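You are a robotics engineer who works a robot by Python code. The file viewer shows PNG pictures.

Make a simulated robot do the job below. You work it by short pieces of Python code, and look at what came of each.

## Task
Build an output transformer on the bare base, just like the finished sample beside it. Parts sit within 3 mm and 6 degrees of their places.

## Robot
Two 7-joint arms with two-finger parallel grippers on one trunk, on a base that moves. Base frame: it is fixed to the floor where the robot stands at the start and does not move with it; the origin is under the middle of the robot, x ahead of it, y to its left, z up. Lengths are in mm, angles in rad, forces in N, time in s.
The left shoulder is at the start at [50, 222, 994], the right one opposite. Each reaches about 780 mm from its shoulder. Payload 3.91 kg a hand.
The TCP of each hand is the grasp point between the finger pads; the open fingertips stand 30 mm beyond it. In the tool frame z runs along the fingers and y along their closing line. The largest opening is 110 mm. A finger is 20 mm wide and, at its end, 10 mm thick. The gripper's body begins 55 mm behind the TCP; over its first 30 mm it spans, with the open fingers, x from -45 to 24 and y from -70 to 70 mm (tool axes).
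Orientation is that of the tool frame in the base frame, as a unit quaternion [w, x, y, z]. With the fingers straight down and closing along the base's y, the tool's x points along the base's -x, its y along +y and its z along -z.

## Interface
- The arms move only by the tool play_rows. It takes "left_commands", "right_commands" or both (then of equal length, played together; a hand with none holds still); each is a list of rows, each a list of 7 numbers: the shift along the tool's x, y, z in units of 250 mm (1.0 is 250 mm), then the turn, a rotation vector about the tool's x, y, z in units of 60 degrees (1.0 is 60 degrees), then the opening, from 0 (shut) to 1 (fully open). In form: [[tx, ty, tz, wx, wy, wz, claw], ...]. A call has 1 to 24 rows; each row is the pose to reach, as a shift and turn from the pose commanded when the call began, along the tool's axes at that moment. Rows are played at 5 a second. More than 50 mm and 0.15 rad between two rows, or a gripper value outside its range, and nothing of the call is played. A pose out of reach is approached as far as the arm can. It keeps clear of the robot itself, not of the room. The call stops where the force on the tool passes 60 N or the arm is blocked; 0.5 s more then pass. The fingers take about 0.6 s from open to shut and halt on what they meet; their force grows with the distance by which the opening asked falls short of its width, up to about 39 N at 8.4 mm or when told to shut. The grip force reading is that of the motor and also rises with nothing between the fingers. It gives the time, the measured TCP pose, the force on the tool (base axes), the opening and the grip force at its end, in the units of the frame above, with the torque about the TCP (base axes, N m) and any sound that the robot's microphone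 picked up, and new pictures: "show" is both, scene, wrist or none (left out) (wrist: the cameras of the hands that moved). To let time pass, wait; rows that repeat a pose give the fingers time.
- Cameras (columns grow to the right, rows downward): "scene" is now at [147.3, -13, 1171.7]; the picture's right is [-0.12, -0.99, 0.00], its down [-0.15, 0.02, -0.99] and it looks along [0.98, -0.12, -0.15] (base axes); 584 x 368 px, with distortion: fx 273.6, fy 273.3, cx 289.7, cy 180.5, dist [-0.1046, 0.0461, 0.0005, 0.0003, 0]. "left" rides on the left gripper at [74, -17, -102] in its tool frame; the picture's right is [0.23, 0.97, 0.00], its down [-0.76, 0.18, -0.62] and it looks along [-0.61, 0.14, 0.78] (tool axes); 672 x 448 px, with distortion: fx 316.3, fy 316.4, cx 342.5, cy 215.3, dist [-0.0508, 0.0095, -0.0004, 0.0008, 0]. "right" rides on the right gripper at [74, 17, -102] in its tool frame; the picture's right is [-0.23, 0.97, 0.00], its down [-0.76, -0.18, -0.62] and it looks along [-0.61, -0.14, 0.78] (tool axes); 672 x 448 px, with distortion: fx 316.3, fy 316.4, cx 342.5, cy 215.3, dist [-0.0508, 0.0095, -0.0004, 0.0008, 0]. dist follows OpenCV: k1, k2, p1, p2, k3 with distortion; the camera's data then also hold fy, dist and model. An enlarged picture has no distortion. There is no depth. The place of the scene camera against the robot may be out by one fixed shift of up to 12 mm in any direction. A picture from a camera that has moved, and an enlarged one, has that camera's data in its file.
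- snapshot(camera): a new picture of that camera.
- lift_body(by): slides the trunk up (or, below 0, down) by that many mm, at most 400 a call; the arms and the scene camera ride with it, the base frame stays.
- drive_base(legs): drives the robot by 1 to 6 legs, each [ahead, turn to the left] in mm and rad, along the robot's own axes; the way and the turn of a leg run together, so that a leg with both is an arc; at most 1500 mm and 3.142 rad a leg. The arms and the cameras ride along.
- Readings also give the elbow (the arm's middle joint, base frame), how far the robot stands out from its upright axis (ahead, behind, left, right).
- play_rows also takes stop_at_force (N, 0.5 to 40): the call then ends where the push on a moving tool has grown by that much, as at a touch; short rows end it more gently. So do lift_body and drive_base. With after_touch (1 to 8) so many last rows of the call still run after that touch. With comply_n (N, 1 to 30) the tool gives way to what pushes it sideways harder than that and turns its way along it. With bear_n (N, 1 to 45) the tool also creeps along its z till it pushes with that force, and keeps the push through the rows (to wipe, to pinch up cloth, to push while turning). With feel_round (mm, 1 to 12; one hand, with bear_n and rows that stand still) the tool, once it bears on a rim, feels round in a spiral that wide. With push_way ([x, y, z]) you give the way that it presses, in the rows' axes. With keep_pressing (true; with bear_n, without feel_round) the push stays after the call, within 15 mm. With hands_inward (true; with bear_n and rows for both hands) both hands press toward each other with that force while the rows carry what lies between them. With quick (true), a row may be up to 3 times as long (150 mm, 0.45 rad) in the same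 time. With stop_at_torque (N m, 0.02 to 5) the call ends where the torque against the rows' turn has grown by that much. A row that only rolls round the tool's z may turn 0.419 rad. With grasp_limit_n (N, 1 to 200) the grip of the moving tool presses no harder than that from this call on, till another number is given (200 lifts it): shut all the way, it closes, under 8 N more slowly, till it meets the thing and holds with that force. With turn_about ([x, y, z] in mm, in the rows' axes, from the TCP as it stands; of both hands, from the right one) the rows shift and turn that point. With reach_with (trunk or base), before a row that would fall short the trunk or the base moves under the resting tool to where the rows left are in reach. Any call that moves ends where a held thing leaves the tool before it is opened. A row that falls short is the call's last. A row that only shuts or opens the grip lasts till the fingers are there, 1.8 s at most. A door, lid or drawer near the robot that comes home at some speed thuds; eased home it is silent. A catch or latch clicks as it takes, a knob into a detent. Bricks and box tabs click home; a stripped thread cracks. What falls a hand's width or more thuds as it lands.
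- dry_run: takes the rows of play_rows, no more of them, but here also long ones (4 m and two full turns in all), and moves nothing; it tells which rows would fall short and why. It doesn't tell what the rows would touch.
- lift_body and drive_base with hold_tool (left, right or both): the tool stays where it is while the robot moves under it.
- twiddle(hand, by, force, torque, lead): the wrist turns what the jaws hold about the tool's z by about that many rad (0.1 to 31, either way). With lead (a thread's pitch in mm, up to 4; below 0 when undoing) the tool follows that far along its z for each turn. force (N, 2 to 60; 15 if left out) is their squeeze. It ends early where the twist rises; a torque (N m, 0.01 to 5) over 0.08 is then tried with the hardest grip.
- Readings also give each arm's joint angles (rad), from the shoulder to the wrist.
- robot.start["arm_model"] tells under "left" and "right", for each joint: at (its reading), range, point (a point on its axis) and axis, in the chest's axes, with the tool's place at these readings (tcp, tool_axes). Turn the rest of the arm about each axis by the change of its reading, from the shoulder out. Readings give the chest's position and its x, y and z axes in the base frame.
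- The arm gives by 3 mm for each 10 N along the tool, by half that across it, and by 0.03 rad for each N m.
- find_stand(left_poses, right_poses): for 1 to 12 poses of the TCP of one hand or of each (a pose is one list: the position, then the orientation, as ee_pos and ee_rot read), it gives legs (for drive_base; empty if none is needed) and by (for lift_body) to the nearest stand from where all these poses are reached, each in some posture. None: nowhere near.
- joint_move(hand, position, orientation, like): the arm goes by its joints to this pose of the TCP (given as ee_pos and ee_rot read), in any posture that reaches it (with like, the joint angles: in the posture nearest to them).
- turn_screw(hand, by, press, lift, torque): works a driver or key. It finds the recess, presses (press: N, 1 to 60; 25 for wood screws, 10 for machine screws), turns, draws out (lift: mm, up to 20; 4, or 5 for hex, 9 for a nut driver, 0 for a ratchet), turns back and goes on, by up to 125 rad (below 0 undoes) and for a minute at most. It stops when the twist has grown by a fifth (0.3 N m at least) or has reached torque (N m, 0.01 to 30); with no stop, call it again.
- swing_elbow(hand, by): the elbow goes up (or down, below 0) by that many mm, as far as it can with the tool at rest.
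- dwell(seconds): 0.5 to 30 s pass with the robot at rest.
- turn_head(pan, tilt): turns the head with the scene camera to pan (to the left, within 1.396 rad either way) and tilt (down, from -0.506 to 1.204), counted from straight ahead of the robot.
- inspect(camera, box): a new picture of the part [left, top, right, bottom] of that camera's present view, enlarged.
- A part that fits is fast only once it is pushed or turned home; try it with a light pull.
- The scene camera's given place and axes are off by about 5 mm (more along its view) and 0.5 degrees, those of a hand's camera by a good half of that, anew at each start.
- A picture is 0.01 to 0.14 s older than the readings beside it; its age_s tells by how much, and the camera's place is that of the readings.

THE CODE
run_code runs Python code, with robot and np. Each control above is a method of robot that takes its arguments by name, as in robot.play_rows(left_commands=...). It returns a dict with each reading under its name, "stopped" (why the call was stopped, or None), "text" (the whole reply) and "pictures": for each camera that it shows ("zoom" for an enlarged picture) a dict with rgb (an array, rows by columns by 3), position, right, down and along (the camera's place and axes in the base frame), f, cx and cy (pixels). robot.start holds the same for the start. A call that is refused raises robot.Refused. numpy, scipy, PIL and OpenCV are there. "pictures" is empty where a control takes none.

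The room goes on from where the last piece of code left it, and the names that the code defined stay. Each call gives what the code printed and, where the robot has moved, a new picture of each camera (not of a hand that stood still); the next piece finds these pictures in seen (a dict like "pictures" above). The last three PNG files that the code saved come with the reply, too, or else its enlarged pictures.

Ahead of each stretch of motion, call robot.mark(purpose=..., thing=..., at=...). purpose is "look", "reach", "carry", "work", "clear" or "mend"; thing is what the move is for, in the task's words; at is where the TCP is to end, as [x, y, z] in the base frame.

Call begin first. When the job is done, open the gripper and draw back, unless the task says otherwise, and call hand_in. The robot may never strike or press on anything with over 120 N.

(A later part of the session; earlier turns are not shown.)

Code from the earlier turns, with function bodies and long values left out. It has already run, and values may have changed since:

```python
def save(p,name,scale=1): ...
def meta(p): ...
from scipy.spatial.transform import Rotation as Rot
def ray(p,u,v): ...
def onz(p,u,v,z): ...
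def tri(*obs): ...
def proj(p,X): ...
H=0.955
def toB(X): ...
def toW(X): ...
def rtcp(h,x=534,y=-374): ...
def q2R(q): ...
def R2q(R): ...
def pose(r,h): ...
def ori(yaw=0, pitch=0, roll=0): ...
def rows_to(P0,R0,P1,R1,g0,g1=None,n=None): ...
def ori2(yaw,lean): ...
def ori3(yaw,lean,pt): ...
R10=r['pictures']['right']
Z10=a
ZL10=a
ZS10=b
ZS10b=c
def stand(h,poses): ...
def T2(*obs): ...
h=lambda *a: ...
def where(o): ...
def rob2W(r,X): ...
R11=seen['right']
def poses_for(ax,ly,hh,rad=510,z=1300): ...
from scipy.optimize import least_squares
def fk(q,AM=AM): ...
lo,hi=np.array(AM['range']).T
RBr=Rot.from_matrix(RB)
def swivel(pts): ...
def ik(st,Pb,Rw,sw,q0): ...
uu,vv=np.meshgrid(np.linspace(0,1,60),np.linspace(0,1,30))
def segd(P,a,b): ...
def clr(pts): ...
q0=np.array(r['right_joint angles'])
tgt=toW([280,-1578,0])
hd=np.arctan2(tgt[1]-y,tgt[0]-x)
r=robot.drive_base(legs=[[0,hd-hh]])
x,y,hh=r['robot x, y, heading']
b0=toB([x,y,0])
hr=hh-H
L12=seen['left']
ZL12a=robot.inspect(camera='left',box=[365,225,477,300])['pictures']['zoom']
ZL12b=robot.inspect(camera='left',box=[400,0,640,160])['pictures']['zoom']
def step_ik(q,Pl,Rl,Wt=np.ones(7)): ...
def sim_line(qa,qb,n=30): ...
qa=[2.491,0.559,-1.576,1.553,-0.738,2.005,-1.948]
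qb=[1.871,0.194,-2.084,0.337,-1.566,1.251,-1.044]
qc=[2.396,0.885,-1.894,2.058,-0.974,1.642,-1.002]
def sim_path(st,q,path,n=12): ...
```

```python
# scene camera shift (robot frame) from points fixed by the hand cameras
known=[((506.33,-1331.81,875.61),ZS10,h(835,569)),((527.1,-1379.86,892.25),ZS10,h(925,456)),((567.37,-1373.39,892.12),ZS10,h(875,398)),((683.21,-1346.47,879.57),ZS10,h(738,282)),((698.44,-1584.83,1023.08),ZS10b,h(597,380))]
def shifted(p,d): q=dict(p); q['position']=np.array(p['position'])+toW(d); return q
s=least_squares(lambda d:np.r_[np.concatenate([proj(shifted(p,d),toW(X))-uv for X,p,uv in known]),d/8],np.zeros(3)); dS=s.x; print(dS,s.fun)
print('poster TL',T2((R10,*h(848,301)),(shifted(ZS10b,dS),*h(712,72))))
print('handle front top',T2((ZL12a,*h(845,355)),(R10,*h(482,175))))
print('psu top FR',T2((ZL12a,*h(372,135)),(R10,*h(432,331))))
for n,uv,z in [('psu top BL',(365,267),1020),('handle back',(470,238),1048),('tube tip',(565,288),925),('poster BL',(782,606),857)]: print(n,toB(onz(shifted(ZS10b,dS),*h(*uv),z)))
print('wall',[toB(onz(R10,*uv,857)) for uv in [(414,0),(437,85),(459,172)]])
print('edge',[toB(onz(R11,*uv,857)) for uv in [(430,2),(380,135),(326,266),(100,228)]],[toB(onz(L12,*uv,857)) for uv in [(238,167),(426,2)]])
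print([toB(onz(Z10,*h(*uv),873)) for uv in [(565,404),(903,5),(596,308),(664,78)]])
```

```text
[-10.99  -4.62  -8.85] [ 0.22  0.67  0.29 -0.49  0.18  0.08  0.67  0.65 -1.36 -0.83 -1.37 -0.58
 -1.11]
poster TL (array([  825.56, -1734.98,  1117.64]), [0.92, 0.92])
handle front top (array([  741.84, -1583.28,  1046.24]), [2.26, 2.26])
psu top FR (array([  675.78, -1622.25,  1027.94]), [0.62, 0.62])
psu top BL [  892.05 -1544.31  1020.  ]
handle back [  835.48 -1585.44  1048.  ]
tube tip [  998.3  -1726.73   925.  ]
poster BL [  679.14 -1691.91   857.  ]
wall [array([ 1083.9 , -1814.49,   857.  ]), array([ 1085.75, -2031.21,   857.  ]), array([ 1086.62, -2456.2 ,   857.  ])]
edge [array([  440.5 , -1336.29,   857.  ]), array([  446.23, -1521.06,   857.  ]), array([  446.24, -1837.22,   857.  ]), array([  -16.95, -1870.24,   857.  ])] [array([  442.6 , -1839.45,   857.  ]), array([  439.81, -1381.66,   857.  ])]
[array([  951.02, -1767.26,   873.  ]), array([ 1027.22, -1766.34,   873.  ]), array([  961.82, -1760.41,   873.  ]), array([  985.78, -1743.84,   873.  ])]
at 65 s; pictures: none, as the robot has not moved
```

```python
pTL,pTR,pBL=np.array([826,-1735,1118.]),np.array([700,-2125,1118.]),np.array([679,-1692,857.])
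POST=pTL+uu.reshape(-1,1)*(pTR-pTL)+vv.reshape(-1,1)*(pBL-pTL)
def boxpts(a,b,step=8):
    g=np.meshgrid(*[np.linspace(a[i],b[i],max(2,int(abs(b[i]-a[i])/step)+1)) for i in range(3)]); return np.stack([x.ravel() for x in g],1)
PSU=np.r_[boxpts((675,-1625,940),(895,-1540,1025)),boxpts((735,-1594,1025),(842,-1575,1050))]
def hand_clr(Pb,Rw,PTS):
    L=(RBr.inv()*Rw).inv().apply(PTS-np.array(Pb)); out=[]
    for a,b in [((-10,-65,-55),(10,65,30)),((-45,-70,-85),(24,70,-55)),((-50,-62,-130),(45,62,-85)),((-50,-50,-235),(50,50,-130)),((24,-15,-140),(105,50,-75))]:
        out.append(np.linalg.norm(np.maximum(0,np.maximum(np.array(a)-L,L-np.array(b))),axis=1).min())
    return min(out)
def sim_path(st,q,path,n=12):
    C=np.array([st[0],st[1],st[3]]);Rc=Rot.from_euler('z',st[2]);out=[]
    for (Pa,Ra),(Pb,Rb) in zip(path[:-1],path[1:]):
        w=(Ra.inv()*Rb).as_rotvec();m=np.full(4,999.);err=0
        for t in np.linspace(0,1,n)[1:]:
            P=np.array(Pa)+(np.array(Pb)-Pa)*t;R=Ra*Rot.from_rotvec(w*t)
            q=step_ik(q,Rc.inv().apply(P-C),Rc.inv()*RBr.inv()*R)
            pts,p,_=fk(q);pw=Rc.apply(pts)+C;err=max(err,np.linalg.norm(Rc.apply(p)+C-P))
            m=np.minimum(m,[clr(pw),segd(PSU,pw[3],pw[5]),hand_clr(P,R,POST),hand_clr(P,R,PSU)])
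        out.append(q);print('   ',np.array(Pb),q,'sw',round(swivel(pts),2),'arm-poster,arm-psu,hand-poster,hand-psu',m.round(),'err',round(err,1))
    return out
Rg=ori(np.pi/2,-0.38)
print(toB(Rg.apply([0,0,-190])),toB(Rg.apply([74,17,-102])))
q0=np.array(r['right_joint angles'])
for st in [(232,-1530,0.9,1235),(232,-1560,1.0,1235),(235,-1540,0.85,1195),(232,-1530,0.95,1195)]:
    print(st)
    c,s=np.cos(st[2]),np.sin(st[2]);Ps=(st[0]+340*c+190*s,st[1]+340*s-190*c,1220+st[3]-1235)
    sim_path(st,q0,[(Ps,ori(st[2]-1.04)),((985,-1680,1120),Rg),((989,-1680,892),Rg),((985,-1680,1110),Rg),((600,-1300,1080),ori(np.pi*0.95,-0.38)),((530,-1220,892),ori(np.pi,-0.38))])
```

```text
[ -0.    70.47 176.45] [-17.   -30.89 122.17]
(232, -1530, 0.9, 1235)
    [  985 -1680  1120] [ 2.22  1.19 -2.43  0.84 -1.59  1.71 -3.  ] sw 0.31 arm-poster,arm-psu,hand-poster,hand-psu [187. 256.  93.  56.] err 6.1
    [  989 -1680   892] [ 1.23  1.06 -1.82  0.51 -1.53  1.29 -3.  ] sw 0.5 arm-poster,arm-psu,hand-poster,hand-psu [ 89.  76. 105.  23.] err 0.2
    [  985 -1680  1110] [ 2.2   1.2  -2.42  0.85 -1.59  1.69 -3.  ] sw 0.32 arm-poster,arm-psu,hand-poster,hand-psu [ 88.  93. 104.  22.] err 0.1
    [  600 -1300  1080] [ 1.96  0.52 -1.93  1.99 -1.56  1.59 -3.  ] sw 0.37 arm-poster,arm-psu,hand-poster,hand-psu [186. 239.  93.  18.] err 8.0
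    [  530 -1220   892] [ 1.78 -0.11 -2.42  1.57 -1.57  1.02 -3.  ] sw 0.83 arm-poster,arm-psu,hand-poster,hand-psu [339. 291. 379. 194.] err 0.0
(232, -1560, 1.0, 1235)
    [  985 -1680  1120] [ 2.42  1.29 -2.57  0.89 -1.63  1.75 -3.  ] sw 0.24 arm-poster,arm-psu,hand-poster,hand-psu [172. 251.  92.  56.] err 18.0
    [  989 -1680   892] [ 1.23  1.2  -1.86  0.64 -1.5   1.28 -3.  ] sw 0.55 arm-poster,arm-psu,hand-poster,hand-psu [ 81.  79. 105.  23.] err 4.0
    [  985 -1680  1110] [ 2.4   1.3  -2.57  0.91 -1.62  1.73 -3.  ] sw 0.25 arm-poster,arm-psu,hand-poster,hand-psu [ 80.  95. 104.  22.] err 4.6
    [  600 -1300  1080] [ 1.96  0.57 -1.95  1.96 -1.56  1.6  -3.  ] sw 0.36 arm-poster,arm-psu,hand-poster,hand-psu [173. 233.  93.  18.] err 11.6
    [  530 -1220   892] [ 1.75 -0.03 -2.41  1.53 -1.57  1.05 -3.  ] sw 0.79 arm-poster,arm-psu,hand-poster,hand-psu [334. 287. 379. 194.] err 0.0
(235, -1540, 0.85, 1195)
    [  985 -1680  1120] [ 2.17  1.06 -2.32  0.74 -1.58  1.78 -3.  ] sw 0.3 arm-poster,arm-psu,hand-poster,hand-psu [172. 244.  93.  50.] err 6.4
    [  989 -1680   892] [ 1.42  1.05 -1.95  0.63 -1.55  1.37 -3.  ] sw 0.47 arm-poster,arm-psu,hand-poster,hand-psu [ 72.  73. 105.  23.] err 0.1
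    [  985 -1680  1110] [ 2.15  1.08 -2.32  0.76 -1.58  1.77 -3.  ] sw 0.31 arm-poster,arm-psu,hand-poster,hand-psu [ 71.  90. 104.  22.] err 0.1
    [  600 -1300  1080] [ 1.87  0.46 -1.71  1.88 -1.57  1.77 -3.  ] sw 0.22 arm-poster,arm-psu,hand-poster,hand-psu [172. 225.  93.  18.] err 0.1
    [  530 -1220   892] [ 1.79 -0.09 -2.26  1.54 -1.57  1.16 -3.  ] sw 0.69 arm-poster,arm-psu,hand-poster,hand-psu [301. 237. 379. 194.] err 0.0
(232, -1530, 0.95, 1195)
    [  985 -1680  1120] [ 2.44  1.21 -2.57  0.81 -1.61  1.79 -3.  ] sw 0.25 arm-poster,arm-psu,hand-poster,hand-psu [163. 231.  95.  48.] err 22.6
    [  989 -1680   892] [ 1.46  1.24 -2.04  0.73 -1.51  1.33 -3.  ] sw 0.53 arm-poster,arm-psu,hand-poster,hand-psu [ 77.  76. 105.  23.] err 3.2
    [  985 -1680  1110] [ 2.43  1.23 -2.57  0.83 -1.61  1.77 -3.  ] sw 0.26 arm-poster,arm-psu,hand-poster,hand-psu [ 75.  91. 104.  22.] err 3.5
    [  600 -1300  1080] [ 1.89  0.62 -1.72  2.01 -1.56  1.8  -3.  ] sw 0.19 arm-poster,arm-psu,hand-poster,hand-psu [164. 220.  93.  18.] err 13.1
    [  530 -1220   892] [ 1.85  0.01 -2.34  1.69 -1.58  1.1  -3.  ] sw 0.76 arm-poster,arm-psu,hand-poster,hand-psu [300. 233. 379. 194.] err 0.0
at 65 s; pictures: none, as the robot has not moved
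```

```python
Rg=ori(-np.pi/2,0.38)
print(toB(Rg.apply([0,0,-190])),toB(Rg.apply([74,17,-102])))
for st in [(232,-1530,0.9,1235),(232,-1555,1.0,1235),(240,-1560,0.9,1235)]:
    print(st)
    c,s=np.cos(st[2]),np.sin(st[2]);Ps=(st[0]+340*c+190*s,st[1]+340*s-190*c,1220+st[3]-1235)
    sim_path(st,q0,[(Ps,ori(st[2]-1.04)),((985,-1660,1110),ori(-np.pi/2,0.15)),((989,-1680,892),Rg),((985,-1680,1110),Rg),((600,-1300,1080),ori(0,0.38)),((530,-1220,892),ori(0,0.38)),((530,-1220,1000),ori(0,0.38)),((683,-1346,1000),ori(0,0)),((683,-1346,900),ori(0,0))])
```

```text
[ -0.    70.47 176.45] [ 17.   106.56  67.28]
(232, -1530, 0.9, 1235)
    [  985 -1660  1110] [ 2.18  1.26 -2.27  0.84 -1.5   1.66 -1.17] sw 0.17 arm-poster,arm-psu,hand-poster,hand-psu [176. 256. 100.  57.] err 0.0
    [  989 -1680   892] [ 1.38  1.02 -2.3   0.51 -1.18  1.2  -1.18] sw 0.86 arm-poster,arm-psu,hand-poster,hand-psu [100.  79.  98.  23.] err 0.0
    [  985 -1680  1110] [ 2.19  1.2  -2.4   0.84 -1.6   1.69 -1.14] sw 0.31 arm-poster,arm-psu,hand-poster,hand-psu [101.  97.  96.  23.] err 0.0
    [  600 -1300  1080] [ 2.11  0.48 -2.1   2.03 -1.52  1.41 -0.81] sw 0.53 arm-poster,arm-psu,hand-poster,hand-psu [179. 229.  92.  18.] err 0.0
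    [  530 -1220   892] [ 1.63  0.02 -2.22  1.57 -1.76  1.22 -0.61] sw 0.54 arm-poster,arm-psu,hand-poster,hand-psu [356. 270. 378. 193.] err 0.0
    [  530 -1220  1000] [ 1.86  0.11 -2.08  1.71 -1.59  1.36 -0.68] sw 0.54 arm-poster,arm-psu,hand-poster,hand-psu [387. 274. 427. 279.] err 0.0
    [  683 -1346  1000] [ 1.91  0.88 -2.16  1.88 -1.46  1.2  -1.32] sw 0.37 arm-poster,arm-psu,hand-poster,hand-psu [233. 214. 296. 128.] err 0.0
    [  683 -1346   900] [ 1.69  0.8  -2.23  1.77 -1.6   0.99 -1.29] sw 0.46 arm-poster,arm-psu,hand-poster,hand-psu [222. 162. 281. 124.] err 0.0
(232, -1555, 1.0, 1235)
    [  985 -1660  1110] [ 2.31  1.41 -2.26  0.92 -1.65  1.74 -1.12] sw 0.01 arm-poster,arm-psu,hand-poster,hand-psu [157. 245. 100.  56.] err 0.0
    [  989 -1680   892] [ 1.46  1.15 -2.4   0.64 -1.17  1.17 -1.11] sw 0.9 arm-poster,arm-psu,hand-poster,hand-psu [97. 83. 98. 23.] err 0.0
    [  985 -1680  1110] [ 2.34  1.35 -2.43  0.92 -1.73  1.77 -1.1 ] sw 0.16 arm-poster,arm-psu,hand-poster,hand-psu [ 99. 100.  96.  23.] err 0.0
    [  600 -1300  1080] [ 2.14  0.54 -2.15  2.03 -1.51  1.41 -0.79] sw 0.54 arm-poster,arm-psu,hand-poster,hand-psu [160. 220.  92.  18.] err 0.0
    [  530 -1220   892] [ 1.65  0.08 -2.25  1.55 -1.73  1.21 -0.6 ] sw 0.57 arm-poster,arm-psu,hand-poster,hand-psu [355. 274. 378. 193.] err 0.0
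    [  530 -1220  1000] [ 1.87  0.17 -2.12  1.7  -1.57  1.35 -0.67] sw 0.56 arm-poster,arm-psu,hand-poster,hand-psu [383. 278. 427. 279.] err 0.0
    [  683 -1346  1000] [ 1.95  0.95 -2.21  1.89 -1.46  1.2  -1.29] sw 0.37 arm-poster,arm-psu,hand-poster,hand-psu [232. 214. 296. 128.] err 0.0
    [  683 -1346   900] [ 1.72  0.87 -2.27  1.78 -1.6   0.97 -1.25] sw 0.48 arm-poster,arm-psu,hand-poster,hand-psu [224. 164. 281. 124.] err 0.0
(240, -1560, 0.9, 1235)
    [  985 -1660  1110] [ 2.17  1.24 -2.27  0.9  -1.48  1.66 -1.08] sw 0.19 arm-poster,arm-psu,hand-poster,hand-psu [175. 261.  95.  60.] err 0.0
    [  989 -1680   892] [ 1.43  1.01 -2.31  0.6  -1.23  1.21 -1.08] sw 0.82 arm-poster,arm-psu,hand-poster,hand-psu [88. 82. 98. 23.] err 0.0
    [  985 -1680  1110] [ 2.18  1.17 -2.39  0.9  -1.57  1.71 -1.06] sw 0.32 arm-poster,arm-psu,hand-poster,hand-psu [90. 99. 96. 23.] err 0.0
    [  600 -1300  1080] [ 2.07  0.4  -2.06  1.92 -1.51  1.42 -0.83] sw 0.53 arm-poster,arm-psu,hand-poster,hand-psu [180. 232.  92.  18.] err 0.0
    [  530 -1220   892] [ 1.6  -0.05 -2.2   1.42 -1.72  1.23 -0.69] sw 0.53 arm-poster,arm-psu,hand-poster,hand-psu [347. 256. 378. 193.] err 0.0
    [  530 -1220  1000] [ 1.82  0.03 -2.06  1.57 -1.57  1.38 -0.74] sw 0.52 arm-poster,arm-psu,hand-poster,hand-psu [373. 260. 427. 279.] err 0.0
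    [  683 -1346  1000] [ 1.85  0.79 -2.1   1.8  -1.44  1.22 -1.3 ] sw 0.36 arm-poster,arm-psu,hand-poster,hand-psu [228. 211. 296. 128.] err 0.0
    [  683 -1346   900] [ 1.64  0.71 -2.17  1.69 -1.58  1.02 -1.28] sw 0.43 arm-poster,arm-psu,hand-poster,hand-psu [214. 157. 281. 124.] err 0.0
at 65 s; pictures: none, as the robot has not moved
```

```python
tgt=toW([230,-1545,0])
robot.mark(purpose="reach", thing="the bare base", at=list(rob2W({'robot x, y, heading':[tgt[0],tgt[1],H+0.95]},(340,-190,1220))))
r=robot.drive_base(legs=[[391,-0.13]])
x,y,hh=r['robot x, y, heading']; print(r['stopped'],toB([x,y,0]),hh-H)
if r['stopped'] is None and toB([x,y,0])[0]<241:
    r=robot.drive_base(legs=[[0,H+0.95-hh]])
    x,y,hh=r['robot x, y, heading']; print(r['stopped'],toB([x,y,0]),hh-H)
    robot.mark(purpose="look", thing="the bare base and the parts", at=r['right_ee_pos'])
    r=robot.turn_head(pan=-0.55,tilt=0.8)
print(r['text'])
```

```text
None [  230.52 -1545.3      0.  ] -1.053
None [  229.85 -1541.24     0.  ] 0.936
clock: 74.2
left_ee_pos: [1139.4, -312.9, 1338.1]
left_ee_rot: [0.0, 0.811, -0.585, 0.001]
left_wrist_force: [0.2, -0.1, 0.5]
left_ft_torque: [-0.01, 0.02, -0.01]
left_finger_gap: 110.1
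left_grip_force: 0.0
left_joint angles: [2.18, 0.38, -1.529, 1.194, 2.032, -2.011, 0.929]
left_elbow: [1007.2, -533.2, 1396.4]
right_ee_pos: [1469.9, -323.3, 1221.2]
right_ee_rot: [0.001, -0.417, 0.909, 0.0]
right_wrist_force: [0.1, -0.2, -0.3]
right_ft_torque: [0.0, 0.0, 0.01]
right_finger_gap: 110.1
right_grip_force: 0.0
right_joint angles: [2.395, 0.885, -1.892, 2.056, -0.974, 1.642, -1.002]
right_elbow: [1753.2, -379.3, 1378.5]
trunk travel left (down, up): [-477.0, 6.0]
robot x, y, heading: [1390.8, -702.6, 1.891]
stands out: [498.0, 293.0, 378.0, 506.0]
chest position: [1396.0, -703.4, 1234.2]
chest axes: [[-0.3171, 0.9484, 0.0], [-0.9484, -0.3171, 0.0], [0.0, 0.0, 1.0]]
head pan, tilt: [-0.55, 0.801]
at 74 s; pictures: scene, right, left
```

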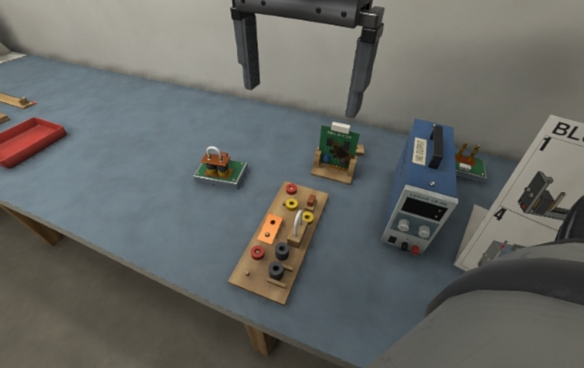

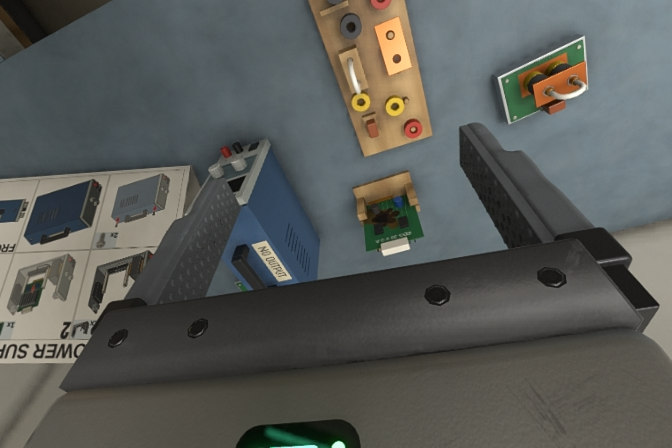

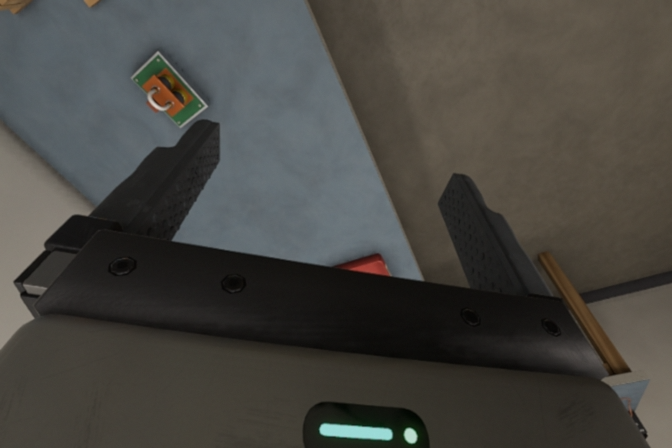

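```python
LOG={}
def zoom(cam,box,name=None,scale=2,key=None):
    z=robot.inspect(camera=cam,box=[int(round(v)) for v in box])['pictures']['zoom']
    z=dict(z); z['cam']=cam
    if cam!='scene': z['tcp']=pose(r,cam)
    if name: save(z,name,scale)
    if key: LOG[key]=z
    return z
def zat(cam,Xb,w=112,name=None,scale=2,key=None):
    p=robot.snapshot(camera=cam)['pictures'][cam]; u,v=proj(p,toW(Xb)); Hh,Ww=p['rgb'].shape[:2]; hh=w*Hh/Ww
    u=np.clip(u,w/2,Ww-w/2); v=np.clip(v,hh/2,Hh-hh/2)
    return zoom(cam,[u-w/2,v-hh/2,u+w/2,v+hh/2],name,scale,key)
S13,R13,L13=seen['scene'],seen['right'],seen['left']
zoom('scene',[420,125,517,186],'a.png',key='S13base')
zoom('right',[460,25,620,132],'b.png',key='R13sample')
zoom('right',[260,0,500,160],'c.png',key='R13parts')
zoom('right',[325,65,437,140],key='R13far')
zoom('right',[315,0,427,75],key='R13near')
zoom('scene',[175,135,272,196],key='S13sample')
zoom('scene',[245,175,342,236],key='S13far')
zoom('scene',[225,225,322,286],key='S13near')
zoom('left',[110,48,230,128],key='L13sample');
```

```text
at 74 s; pictures: a.png, b.png, c.png
```

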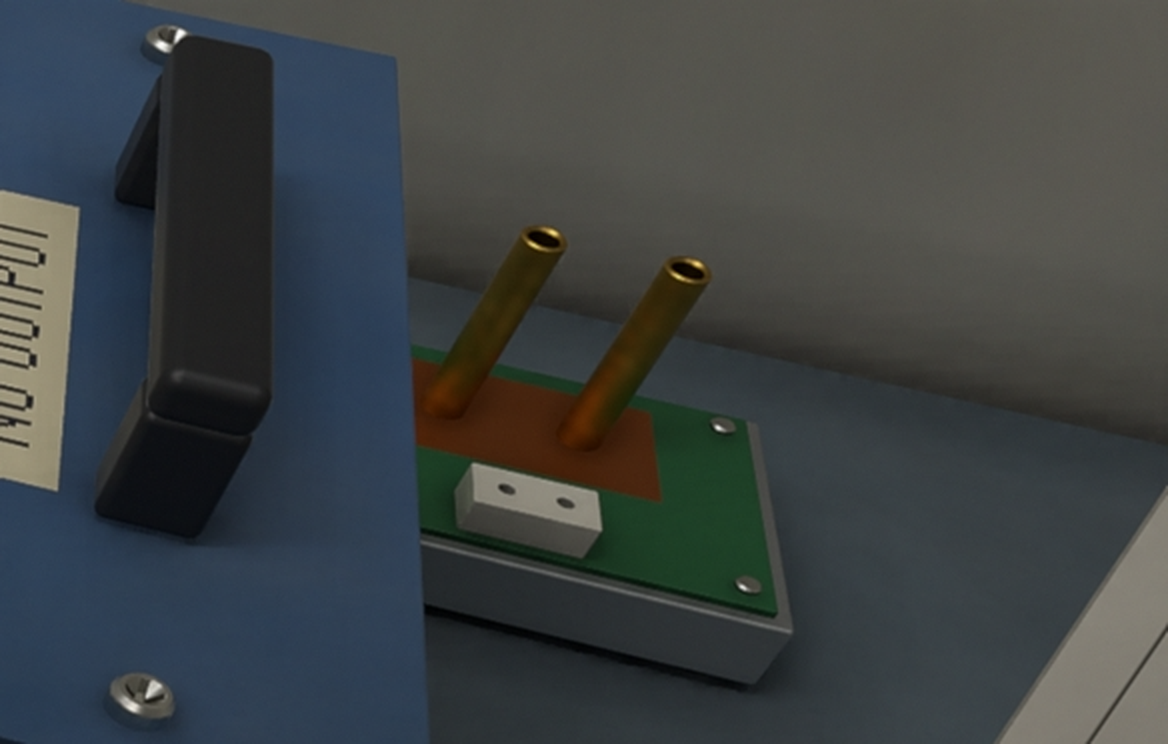

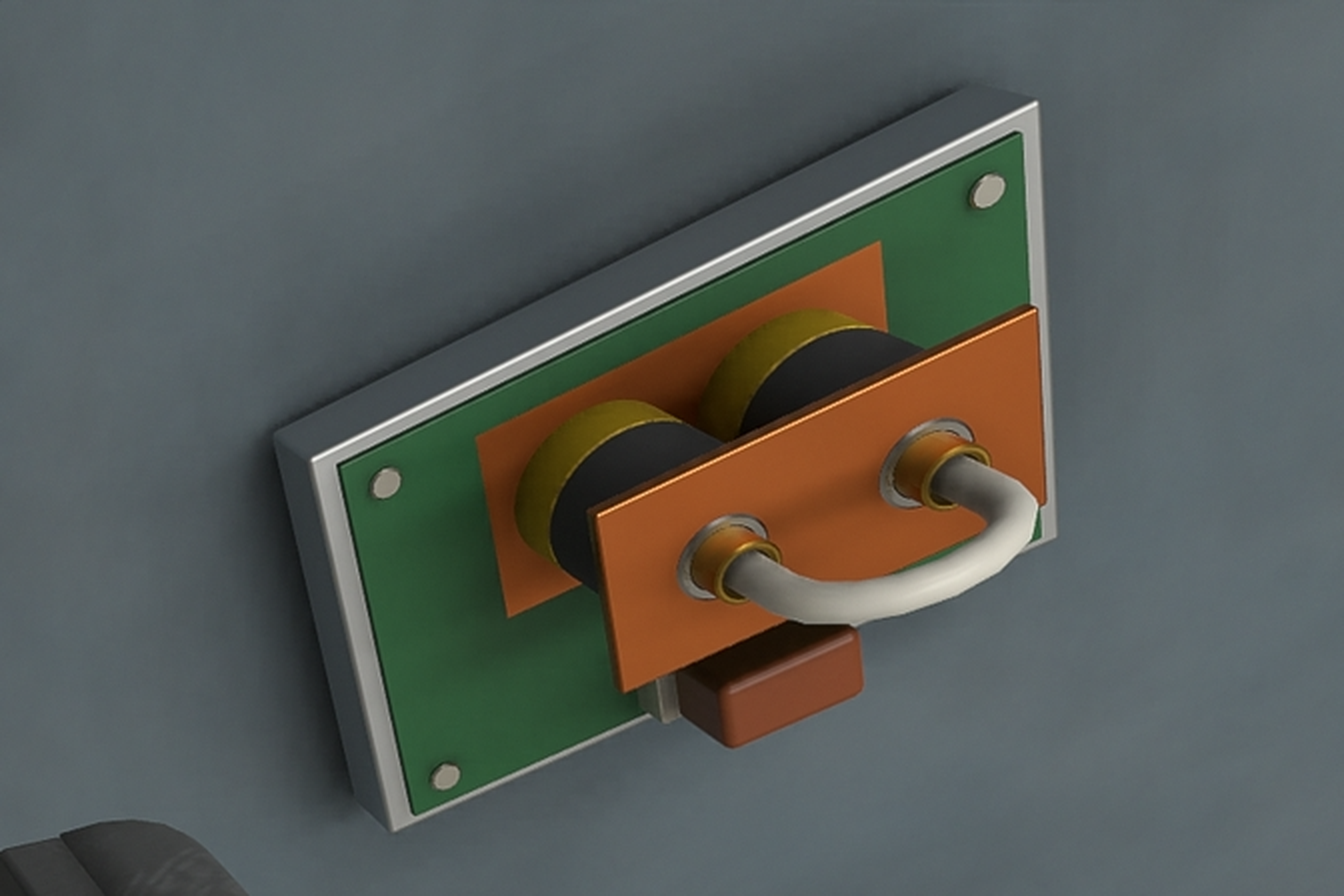

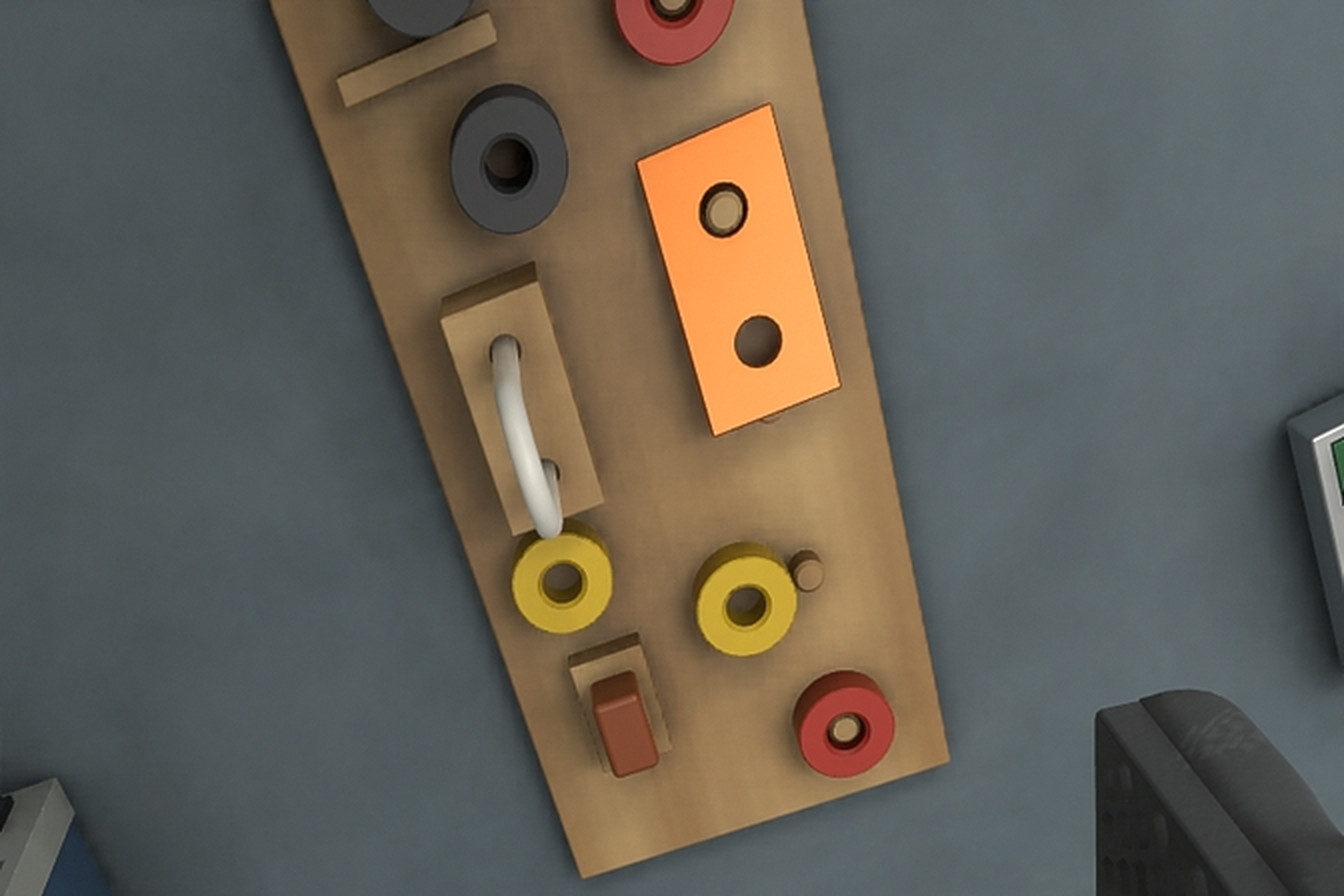

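```python
from scipy.ndimage import gaussian_filter1d
def plan(hand,wps,v=38,wv=0.11,blend=25,n=None,g0=None):
    """wps: (bench pos, world Rot, opening mm). Smooth, corner-blended rows from the present pose."""
    P0,R0=pose(r,hand)
    g0=GR[hand] if g0 is None else g0
    K=[np.r_[0,0,0,0,0,0,g0]]
    for Pb,Rw,g in wps: K.append(np.r_[R0.inv().apply(toW(Pb)-P0),(R0.inv()*Rw).as_rotvec(),g])
    K=np.array(K,float)
    d=np.maximum(np.maximum(np.linalg.norm(np.diff(K[:,:3],axis=0),axis=1),np.linalg.norm(np.diff(K[:,3:6],axis=0),axis=1)*v/wv),1e-3)
    s=np.r_[0,np.cumsum(d)];N=400;ss=np.linspace(0,s[-1],N)
    X=np.stack([np.interp(ss,s,K[:,i]) for i in range(7)],1)
    if len(wps)>1 and blend:
        sg=blend/s[-1]*N;pad=min(N-1,int(4*sg)+1)
        Xp=np.r_[2*X[0]-X[pad:0:-1],X,2*X[-1]-X[-2:-pad-2:-1]];X=gaussian_filter1d(Xp,sg,axis=0,mode='nearest')[pad:-pad];X[0]=K[0];X[-1]=K[-1]
    if n is None: n=int(min(24,max(2,np.ceil(s[-1]/v)+2)))
    a=min(3,n/2);w=np.minimum(1,np.minimum((np.arange(n)+.5)/a,(n-np.arange(n)-.5)/a));t=np.cumsum(w)/w.sum()
    Y=np.stack([np.interp(t*s[-1],ss,X[:,i]) for i in range(7)],1)
    rows=[[*map(float,y[:3]/250),*map(float,y[3:6]/(np.pi/3)),float(np.clip(y[6]/110,0,1))] for y in Y]
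    path=[(toB(P0),R0)]+[(toB(P0+R0.apply(y[:3])),R0*Rot.from_rotvec(y[3:6])) for y in Y]
    return rows,path
GR={'left':110,'right':110}
def stnow():
    c=toB(r['chest position']);ax=r['chest axes'][0];return (c[0],c[1],np.arctan2(ax[1],ax[0])-H,c[2])
def check(path):
    st=stnow();C=np.array([st[0],st[1],st[3]]);Rc=Rot.from_euler('z',st[2]);q=np.array(r['right_joint angles']);m=np.full(4,999.)
    for P,R in path[1:]:
        q=step_ik(q,Rc.inv().apply(P-C),Rc.inv()*RBr.inv()*R);pw=Rc.apply(fk(q)[0])+C
        m=np.minimum(m,[clr(pw),segd(PSU,pw[3],pw[5]),hand_clr(P,R,POST),hand_clr(P,R,PSU)])
    print('model end q',q,'clearances',m.round());return m
def report(hand):
    P,R=pose(r,hand);e=(RBr.inv()*R*Rot.from_quat([0,1,0,0]).inv()).as_euler('ZYX')
    print(hand,'stop:',r['stopped'],'| P',toB(P),'yaw,pitch,roll',np.round([e[0],-e[1],e[2]],3).tolist(),'| F',toB(r[hand+'_wrist_force']).round(1),'T',toB(r[hand+'_ft_torque']),'| gap',r[hand+'_finger_gap'],r[hand+'_grip_force'],'| q',r[hand+'_joint angles'],'t',r['clock'])
    for l in r['text'].split('\n'):
        if not any(l.startswith(k) for k in('clock','left_ee','right_ee','left_wrist_force:','right_wrist_force:','left_ft','right_ft','left_finger','right_finger','left_grip','right_grip','left_joint','right_joint','left_elbow','right_elbow','trunk','robot x','stands','chest','head','right joints','left joints')): print('   >',l)
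def go(hand,wps,v=38,wv=0.11,blend=25,n=None,extra=(),**kw):
    global r
    rows,path=plan(hand,wps,v,wv,blend,n)
    for g in extra: rows.append(rows[-1][:6]+[g/110])
    t=robot.dry_run(**{hand+'_commands':rows})['text']
    if not t.startswith('every'): print('NOT PLAYED:',t); return False
    r=robot.play_rows(**{hand+'_commands':rows},**kw);GR[hand]=rows[-1][6]*110;report(hand);return True
print('base corner',T2((shifted(LOG['S13base'],Rot.from_euler('z',0.936).apply(dS)),*h(792,630)),(Z10,*h(565,404))))
wps=[((900,-1600,1150),ori(-1.3,0.15),100),((986,-1665,1100),ori(-np.pi/2,0.25),100),((989,-1675,985),Rg,100)]
rows,path=plan('right',wps); m=check(path); print(len(rows))
if m.min()>18 and m[0]>70:
    robot.mark(purpose="reach", thing="the bare base", at=list(toW(wps[-1][0])))
    go('right',wps)
```

```text
base corner (array([  953.73, -1771.02,   868.2 ]), [0.05, 0.05])
model end q [ 1.81  1.21 -2.36  0.81 -1.45  1.41 -1.06] clearances [120. 159.  97.  25.]
20
right stop: None | P [  988.56 -1674.97   985.5 ] yaw,pitch,roll [-1.576, 0.378, 0.001] | F [0.4 0.1 0.8] T [ 0.01 -0.    0.  ] | gap 99.4 0.1 | q [1.723, 1.236, -2.194, 0.812, -1.536, 1.445, -1.052] t 78.5
at 79 s; pictures: scene, right
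```

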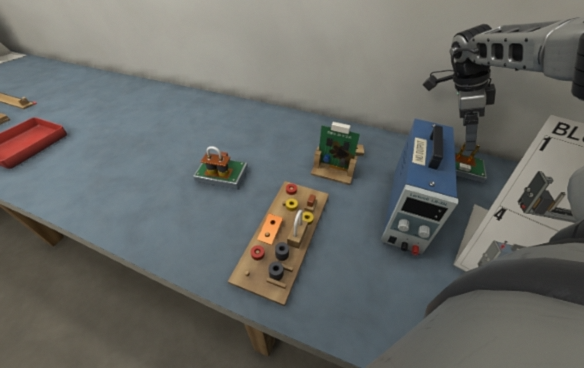

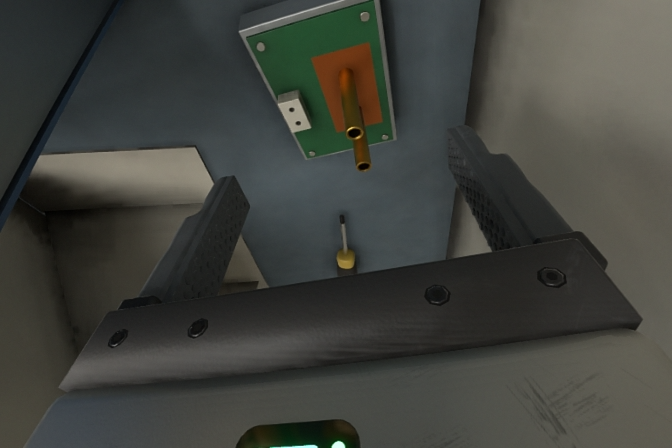

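```python
R14=seen['right']
zoom('right',[190,0,460,180],'a.png',key='R14base')
zoom('scene',[400,90,550,185],'b.png',key='S14base');
```

```text
at 79 s; pictures: a.png, b.png
```

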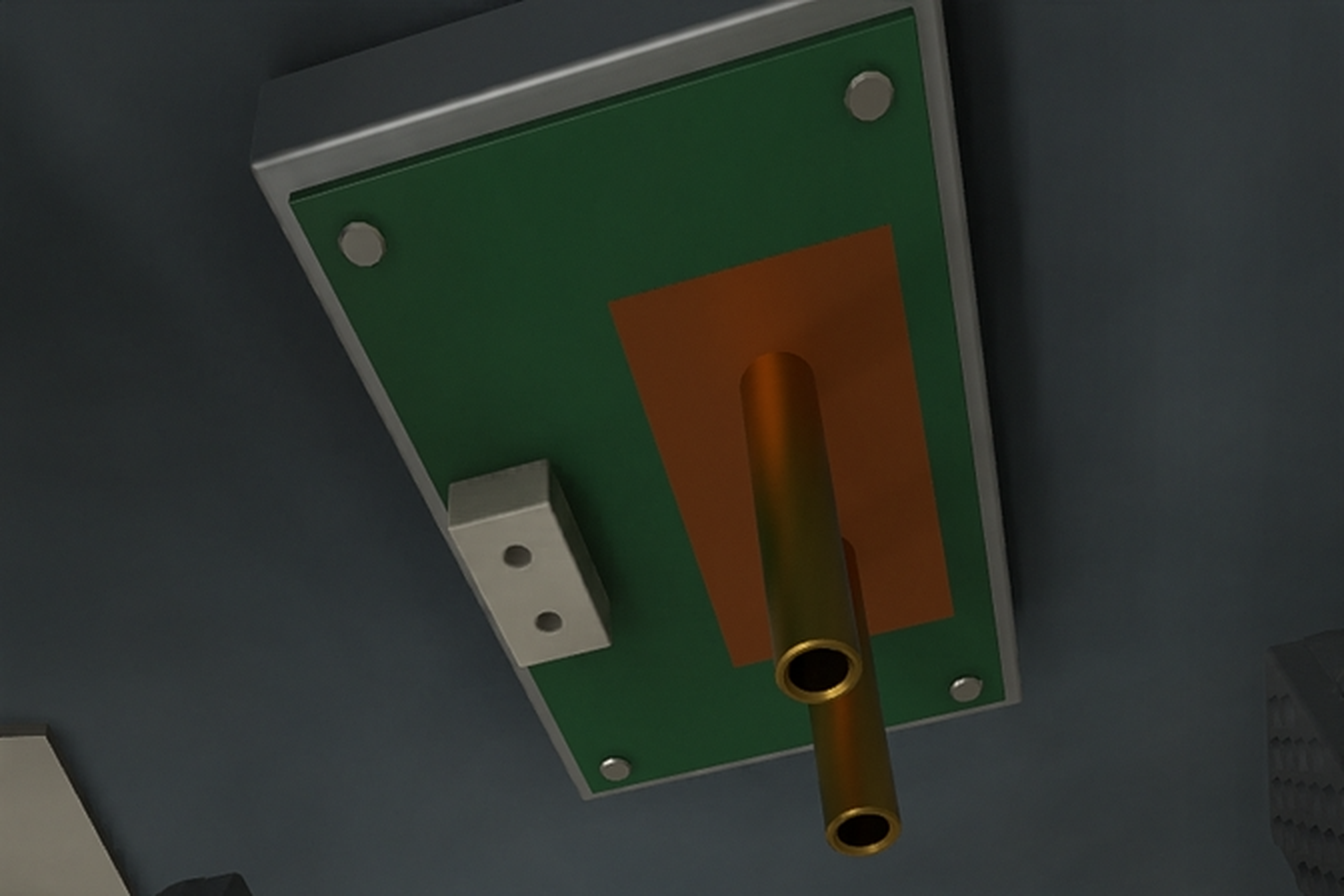

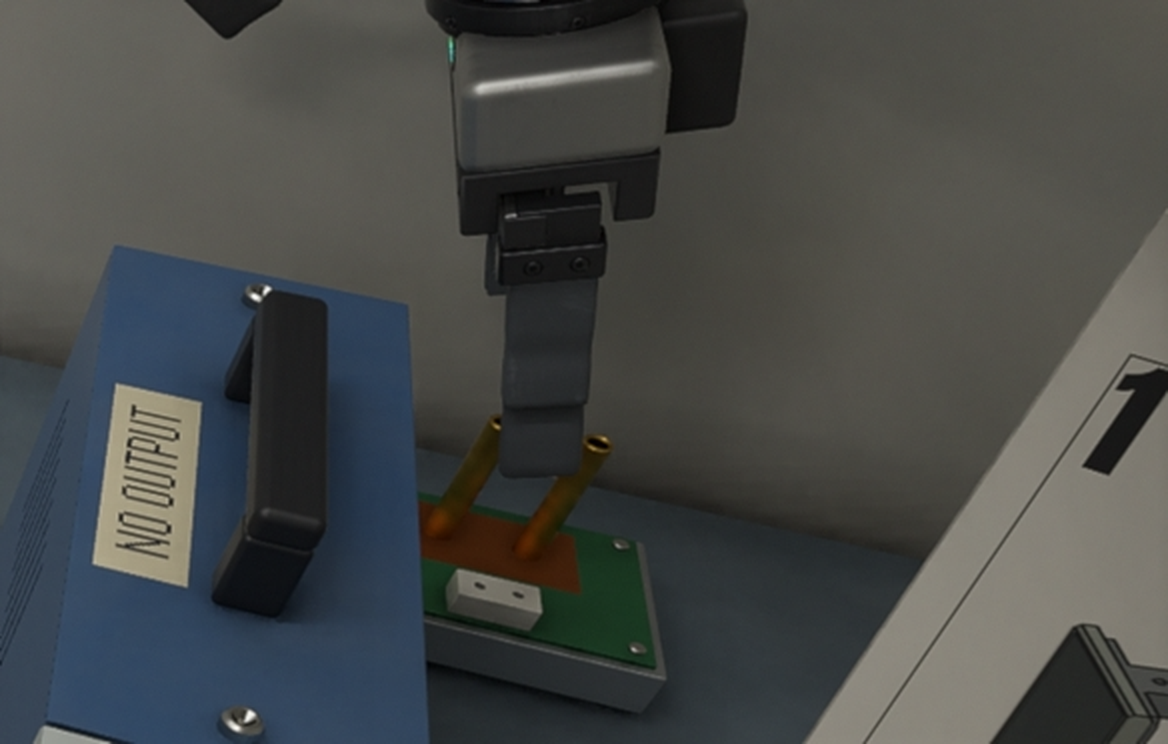

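```python
Zb=LOG['R14base'];dS2=Rot.from_euler('z',0.936).apply(dS);Sb=shifted(LOG['S13base'],dS2)
F={'cFR':((586,798),(792,630),(565,404)),'cBR':((1021,701),(759,423),(903,5)),'sFR':((615,768),(748,585),(596,308)),'sBR':((966,688),(723,425),None),'hR':((548,621),(565,503),(532,38)),'hL':((517,556),(506,489),None),'tR':((863,831),(688,270),None),'tL':((819,670),(543,239),None),'padFR':((736,667),(661,500),(664,78))}
for k,(a,b,c) in F.items():
    print(k,T2((Zb,*h(*a)),(Sb,*h(*b))), T2((Zb,*h(*a)),(Z10,*h(*c))) if c else '')
print('hR',T2((Zb,*h(548,621)),(ZL12a,*h(638,617))),'hL',T2((Zb,*h(517,556)),(ZL12a,*h(684,595))))
for z in (870,873): print([toB(onz(Zb,*h(*uv),z)) for uv in [(252,165),(586,798),(1021,701)]],[toB(onz(Zb,*h(*uv),z+3)) for uv in [(362,244),(868,95),(615,768),(966,688)]])
for z in (855,857,859): print(toB(onz(Zb,*h(261,83),z)))
```

```text
cFR (array([  946.03, -1767.73,   874.38]), [0.35, 0.35]) (array([  947.65, -1762.66,   879.18]), [0.15, 0.15])
cBR (array([ 1023.32, -1769.34,   872.09]), [0.55, 0.55]) (array([ 1022.72, -1761.74,   879.32]), [0.23, 0.23])
sFR (array([  954.11, -1758.5 ,   877.38]), [0.4, 0.4]) (array([  955.86, -1752.72,   883.21]), [0.03, 0.03])
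sBR (array([ 1014.29, -1759.48,   875.55]), [0.6, 0.6]) 
hR (array([  956.61, -1718.1 ,   885.18]), [0.25, 0.25]) (array([  958.3 , -1712.41,   890.84]), [0.25, 0.25])
hL (array([  956.49, -1705.99,   885.2 ]), [0.43, 0.43]) 
tR (array([  995.96, -1727.9 ,   925.36]), [0.74, 0.74]) 
tL (array([  995.82, -1698.57,   924.9 ]), [0.13, 0.13]) 
padFR (array([  979.05, -1743.47,   876.04]), [0.22, 0.22]) (array([  980.  , -1737.49,   882.15]), [0.17, 0.17])
hR (array([  957.25, -1715.54,   887.34]), [0.23, 0.23]) hL (array([  957.15, -1703.54,   887.39]), [0.09, 0.09])
[array([  942.78, -1655.84,   870.  ]), array([  944.53, -1773.14,   870.  ]), array([ 1023.68, -1772.47,   870.  ])] [array([  951.67, -1666.16,   873.  ]), array([ 1013.34, -1665.31,   873.  ]), array([  952.8 , -1763.83,   873.  ]), array([ 1014.56, -1763.11,   873.  ])]
[array([  943.83, -1654.41,   873.  ]), array([  945.55, -1769.78,   873.  ]), array([ 1023.4 , -1769.12,   873.  ])] [array([  952.59, -1664.53,   876.  ]), array([ 1013.23, -1663.7 ,   876.  ]), array([  953.7 , -1760.58,   876.  ]), array([ 1014.43, -1759.86,   876.  ])]
[  943.29 -1654.55   855.  ]
[  943.93 -1653.69   857.  ]
[  944.58 -1652.82   859.  ]
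at 79 s; pictures: none, as the robot has not moved
```

```python
BASE0=np.array([984,-1711.])
wps=[((984,-1695,893),Rg,100)]
rows,path=plan('right',wps,v=22); m=check(path)
assert m.min()>18 and m[0]>70 and m[1]>70
robot.mark(purpose="reach", thing="the bare base", at=list(toW(wps[-1][0])))
go('right',wps,v=22,extra=(60,))
zoom('right',[150,0,600,300],'a.png',key='R15')
zoom('scene',[420,125,517,186],'b.png',key='S15base');
```

```text
model end q [ 1.39  1.15 -2.18  0.65 -1.34  1.21 -1.1 ] clearances [ 79.  81. 112.  23.]
right stop: None | P [  984.58 -1696.53   891.8 ] yaw,pitch,roll [-1.565, 0.379, 0.001] | F [ 0.   0.5 -0.1] T [0.01 0.16 0.  ] | gap 75.7 38.5 | q [1.37, 1.148, -2.152, 0.641, -1.346, 1.211, -1.119] t 80.7
at 81 s; pictures: scene, right, a.png, b.png
```

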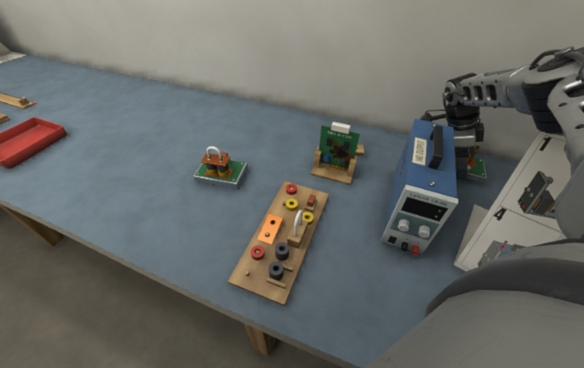

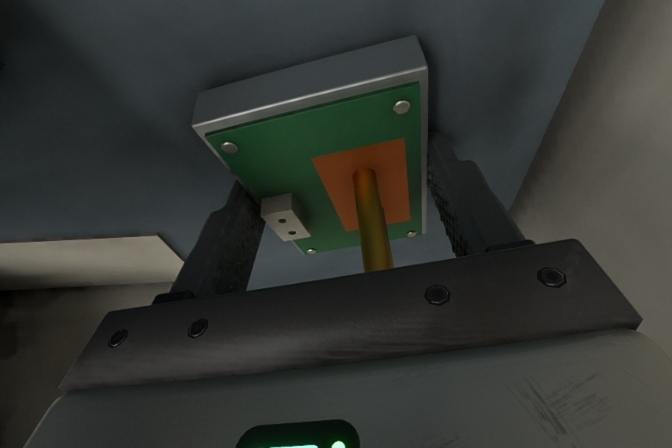

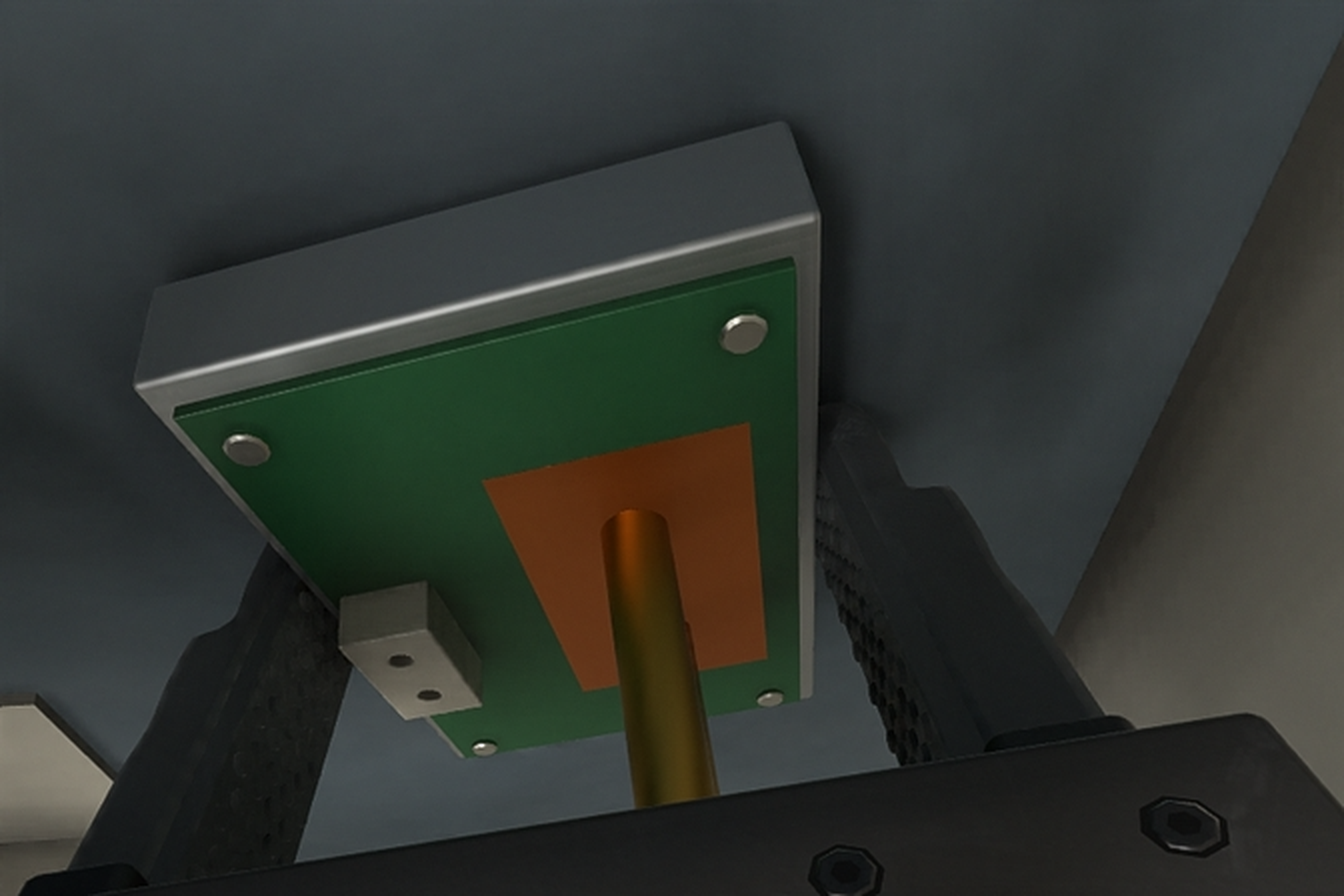

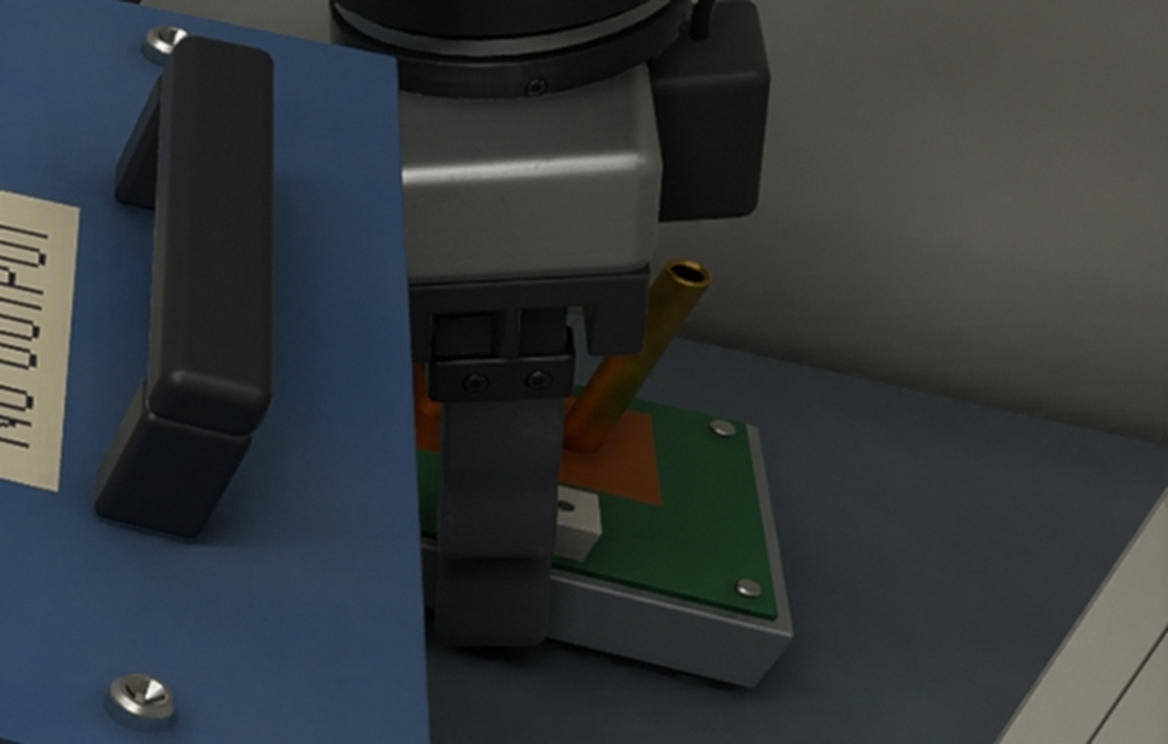

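```python
Pg,Rg_m=pose(r,'right');Pg=toB(Pg)
robot.mark(purpose="carry", thing="the bare base", at=list(toW([535,-1215,892])))
go('right',[(Pg+[0,3,45],Rg_m,60)],v=20)
zoom('right',[150,0,600,300],'a.png',key='R16');
```

```text
right stop: None | P [  985.12 -1692.1    936.  ] yaw,pitch,roll [-1.565, 0.38, -0.001] | F [-0.3 -0.1 -4.5] T [ 0.03  0.03 -0.01] | gap 75.7 38.9 | q [1.552, 1.232, -2.159, 0.775, -1.477, 1.319, -1.072] t 82.0
at 82 s; pictures: scene, right, a.png
```

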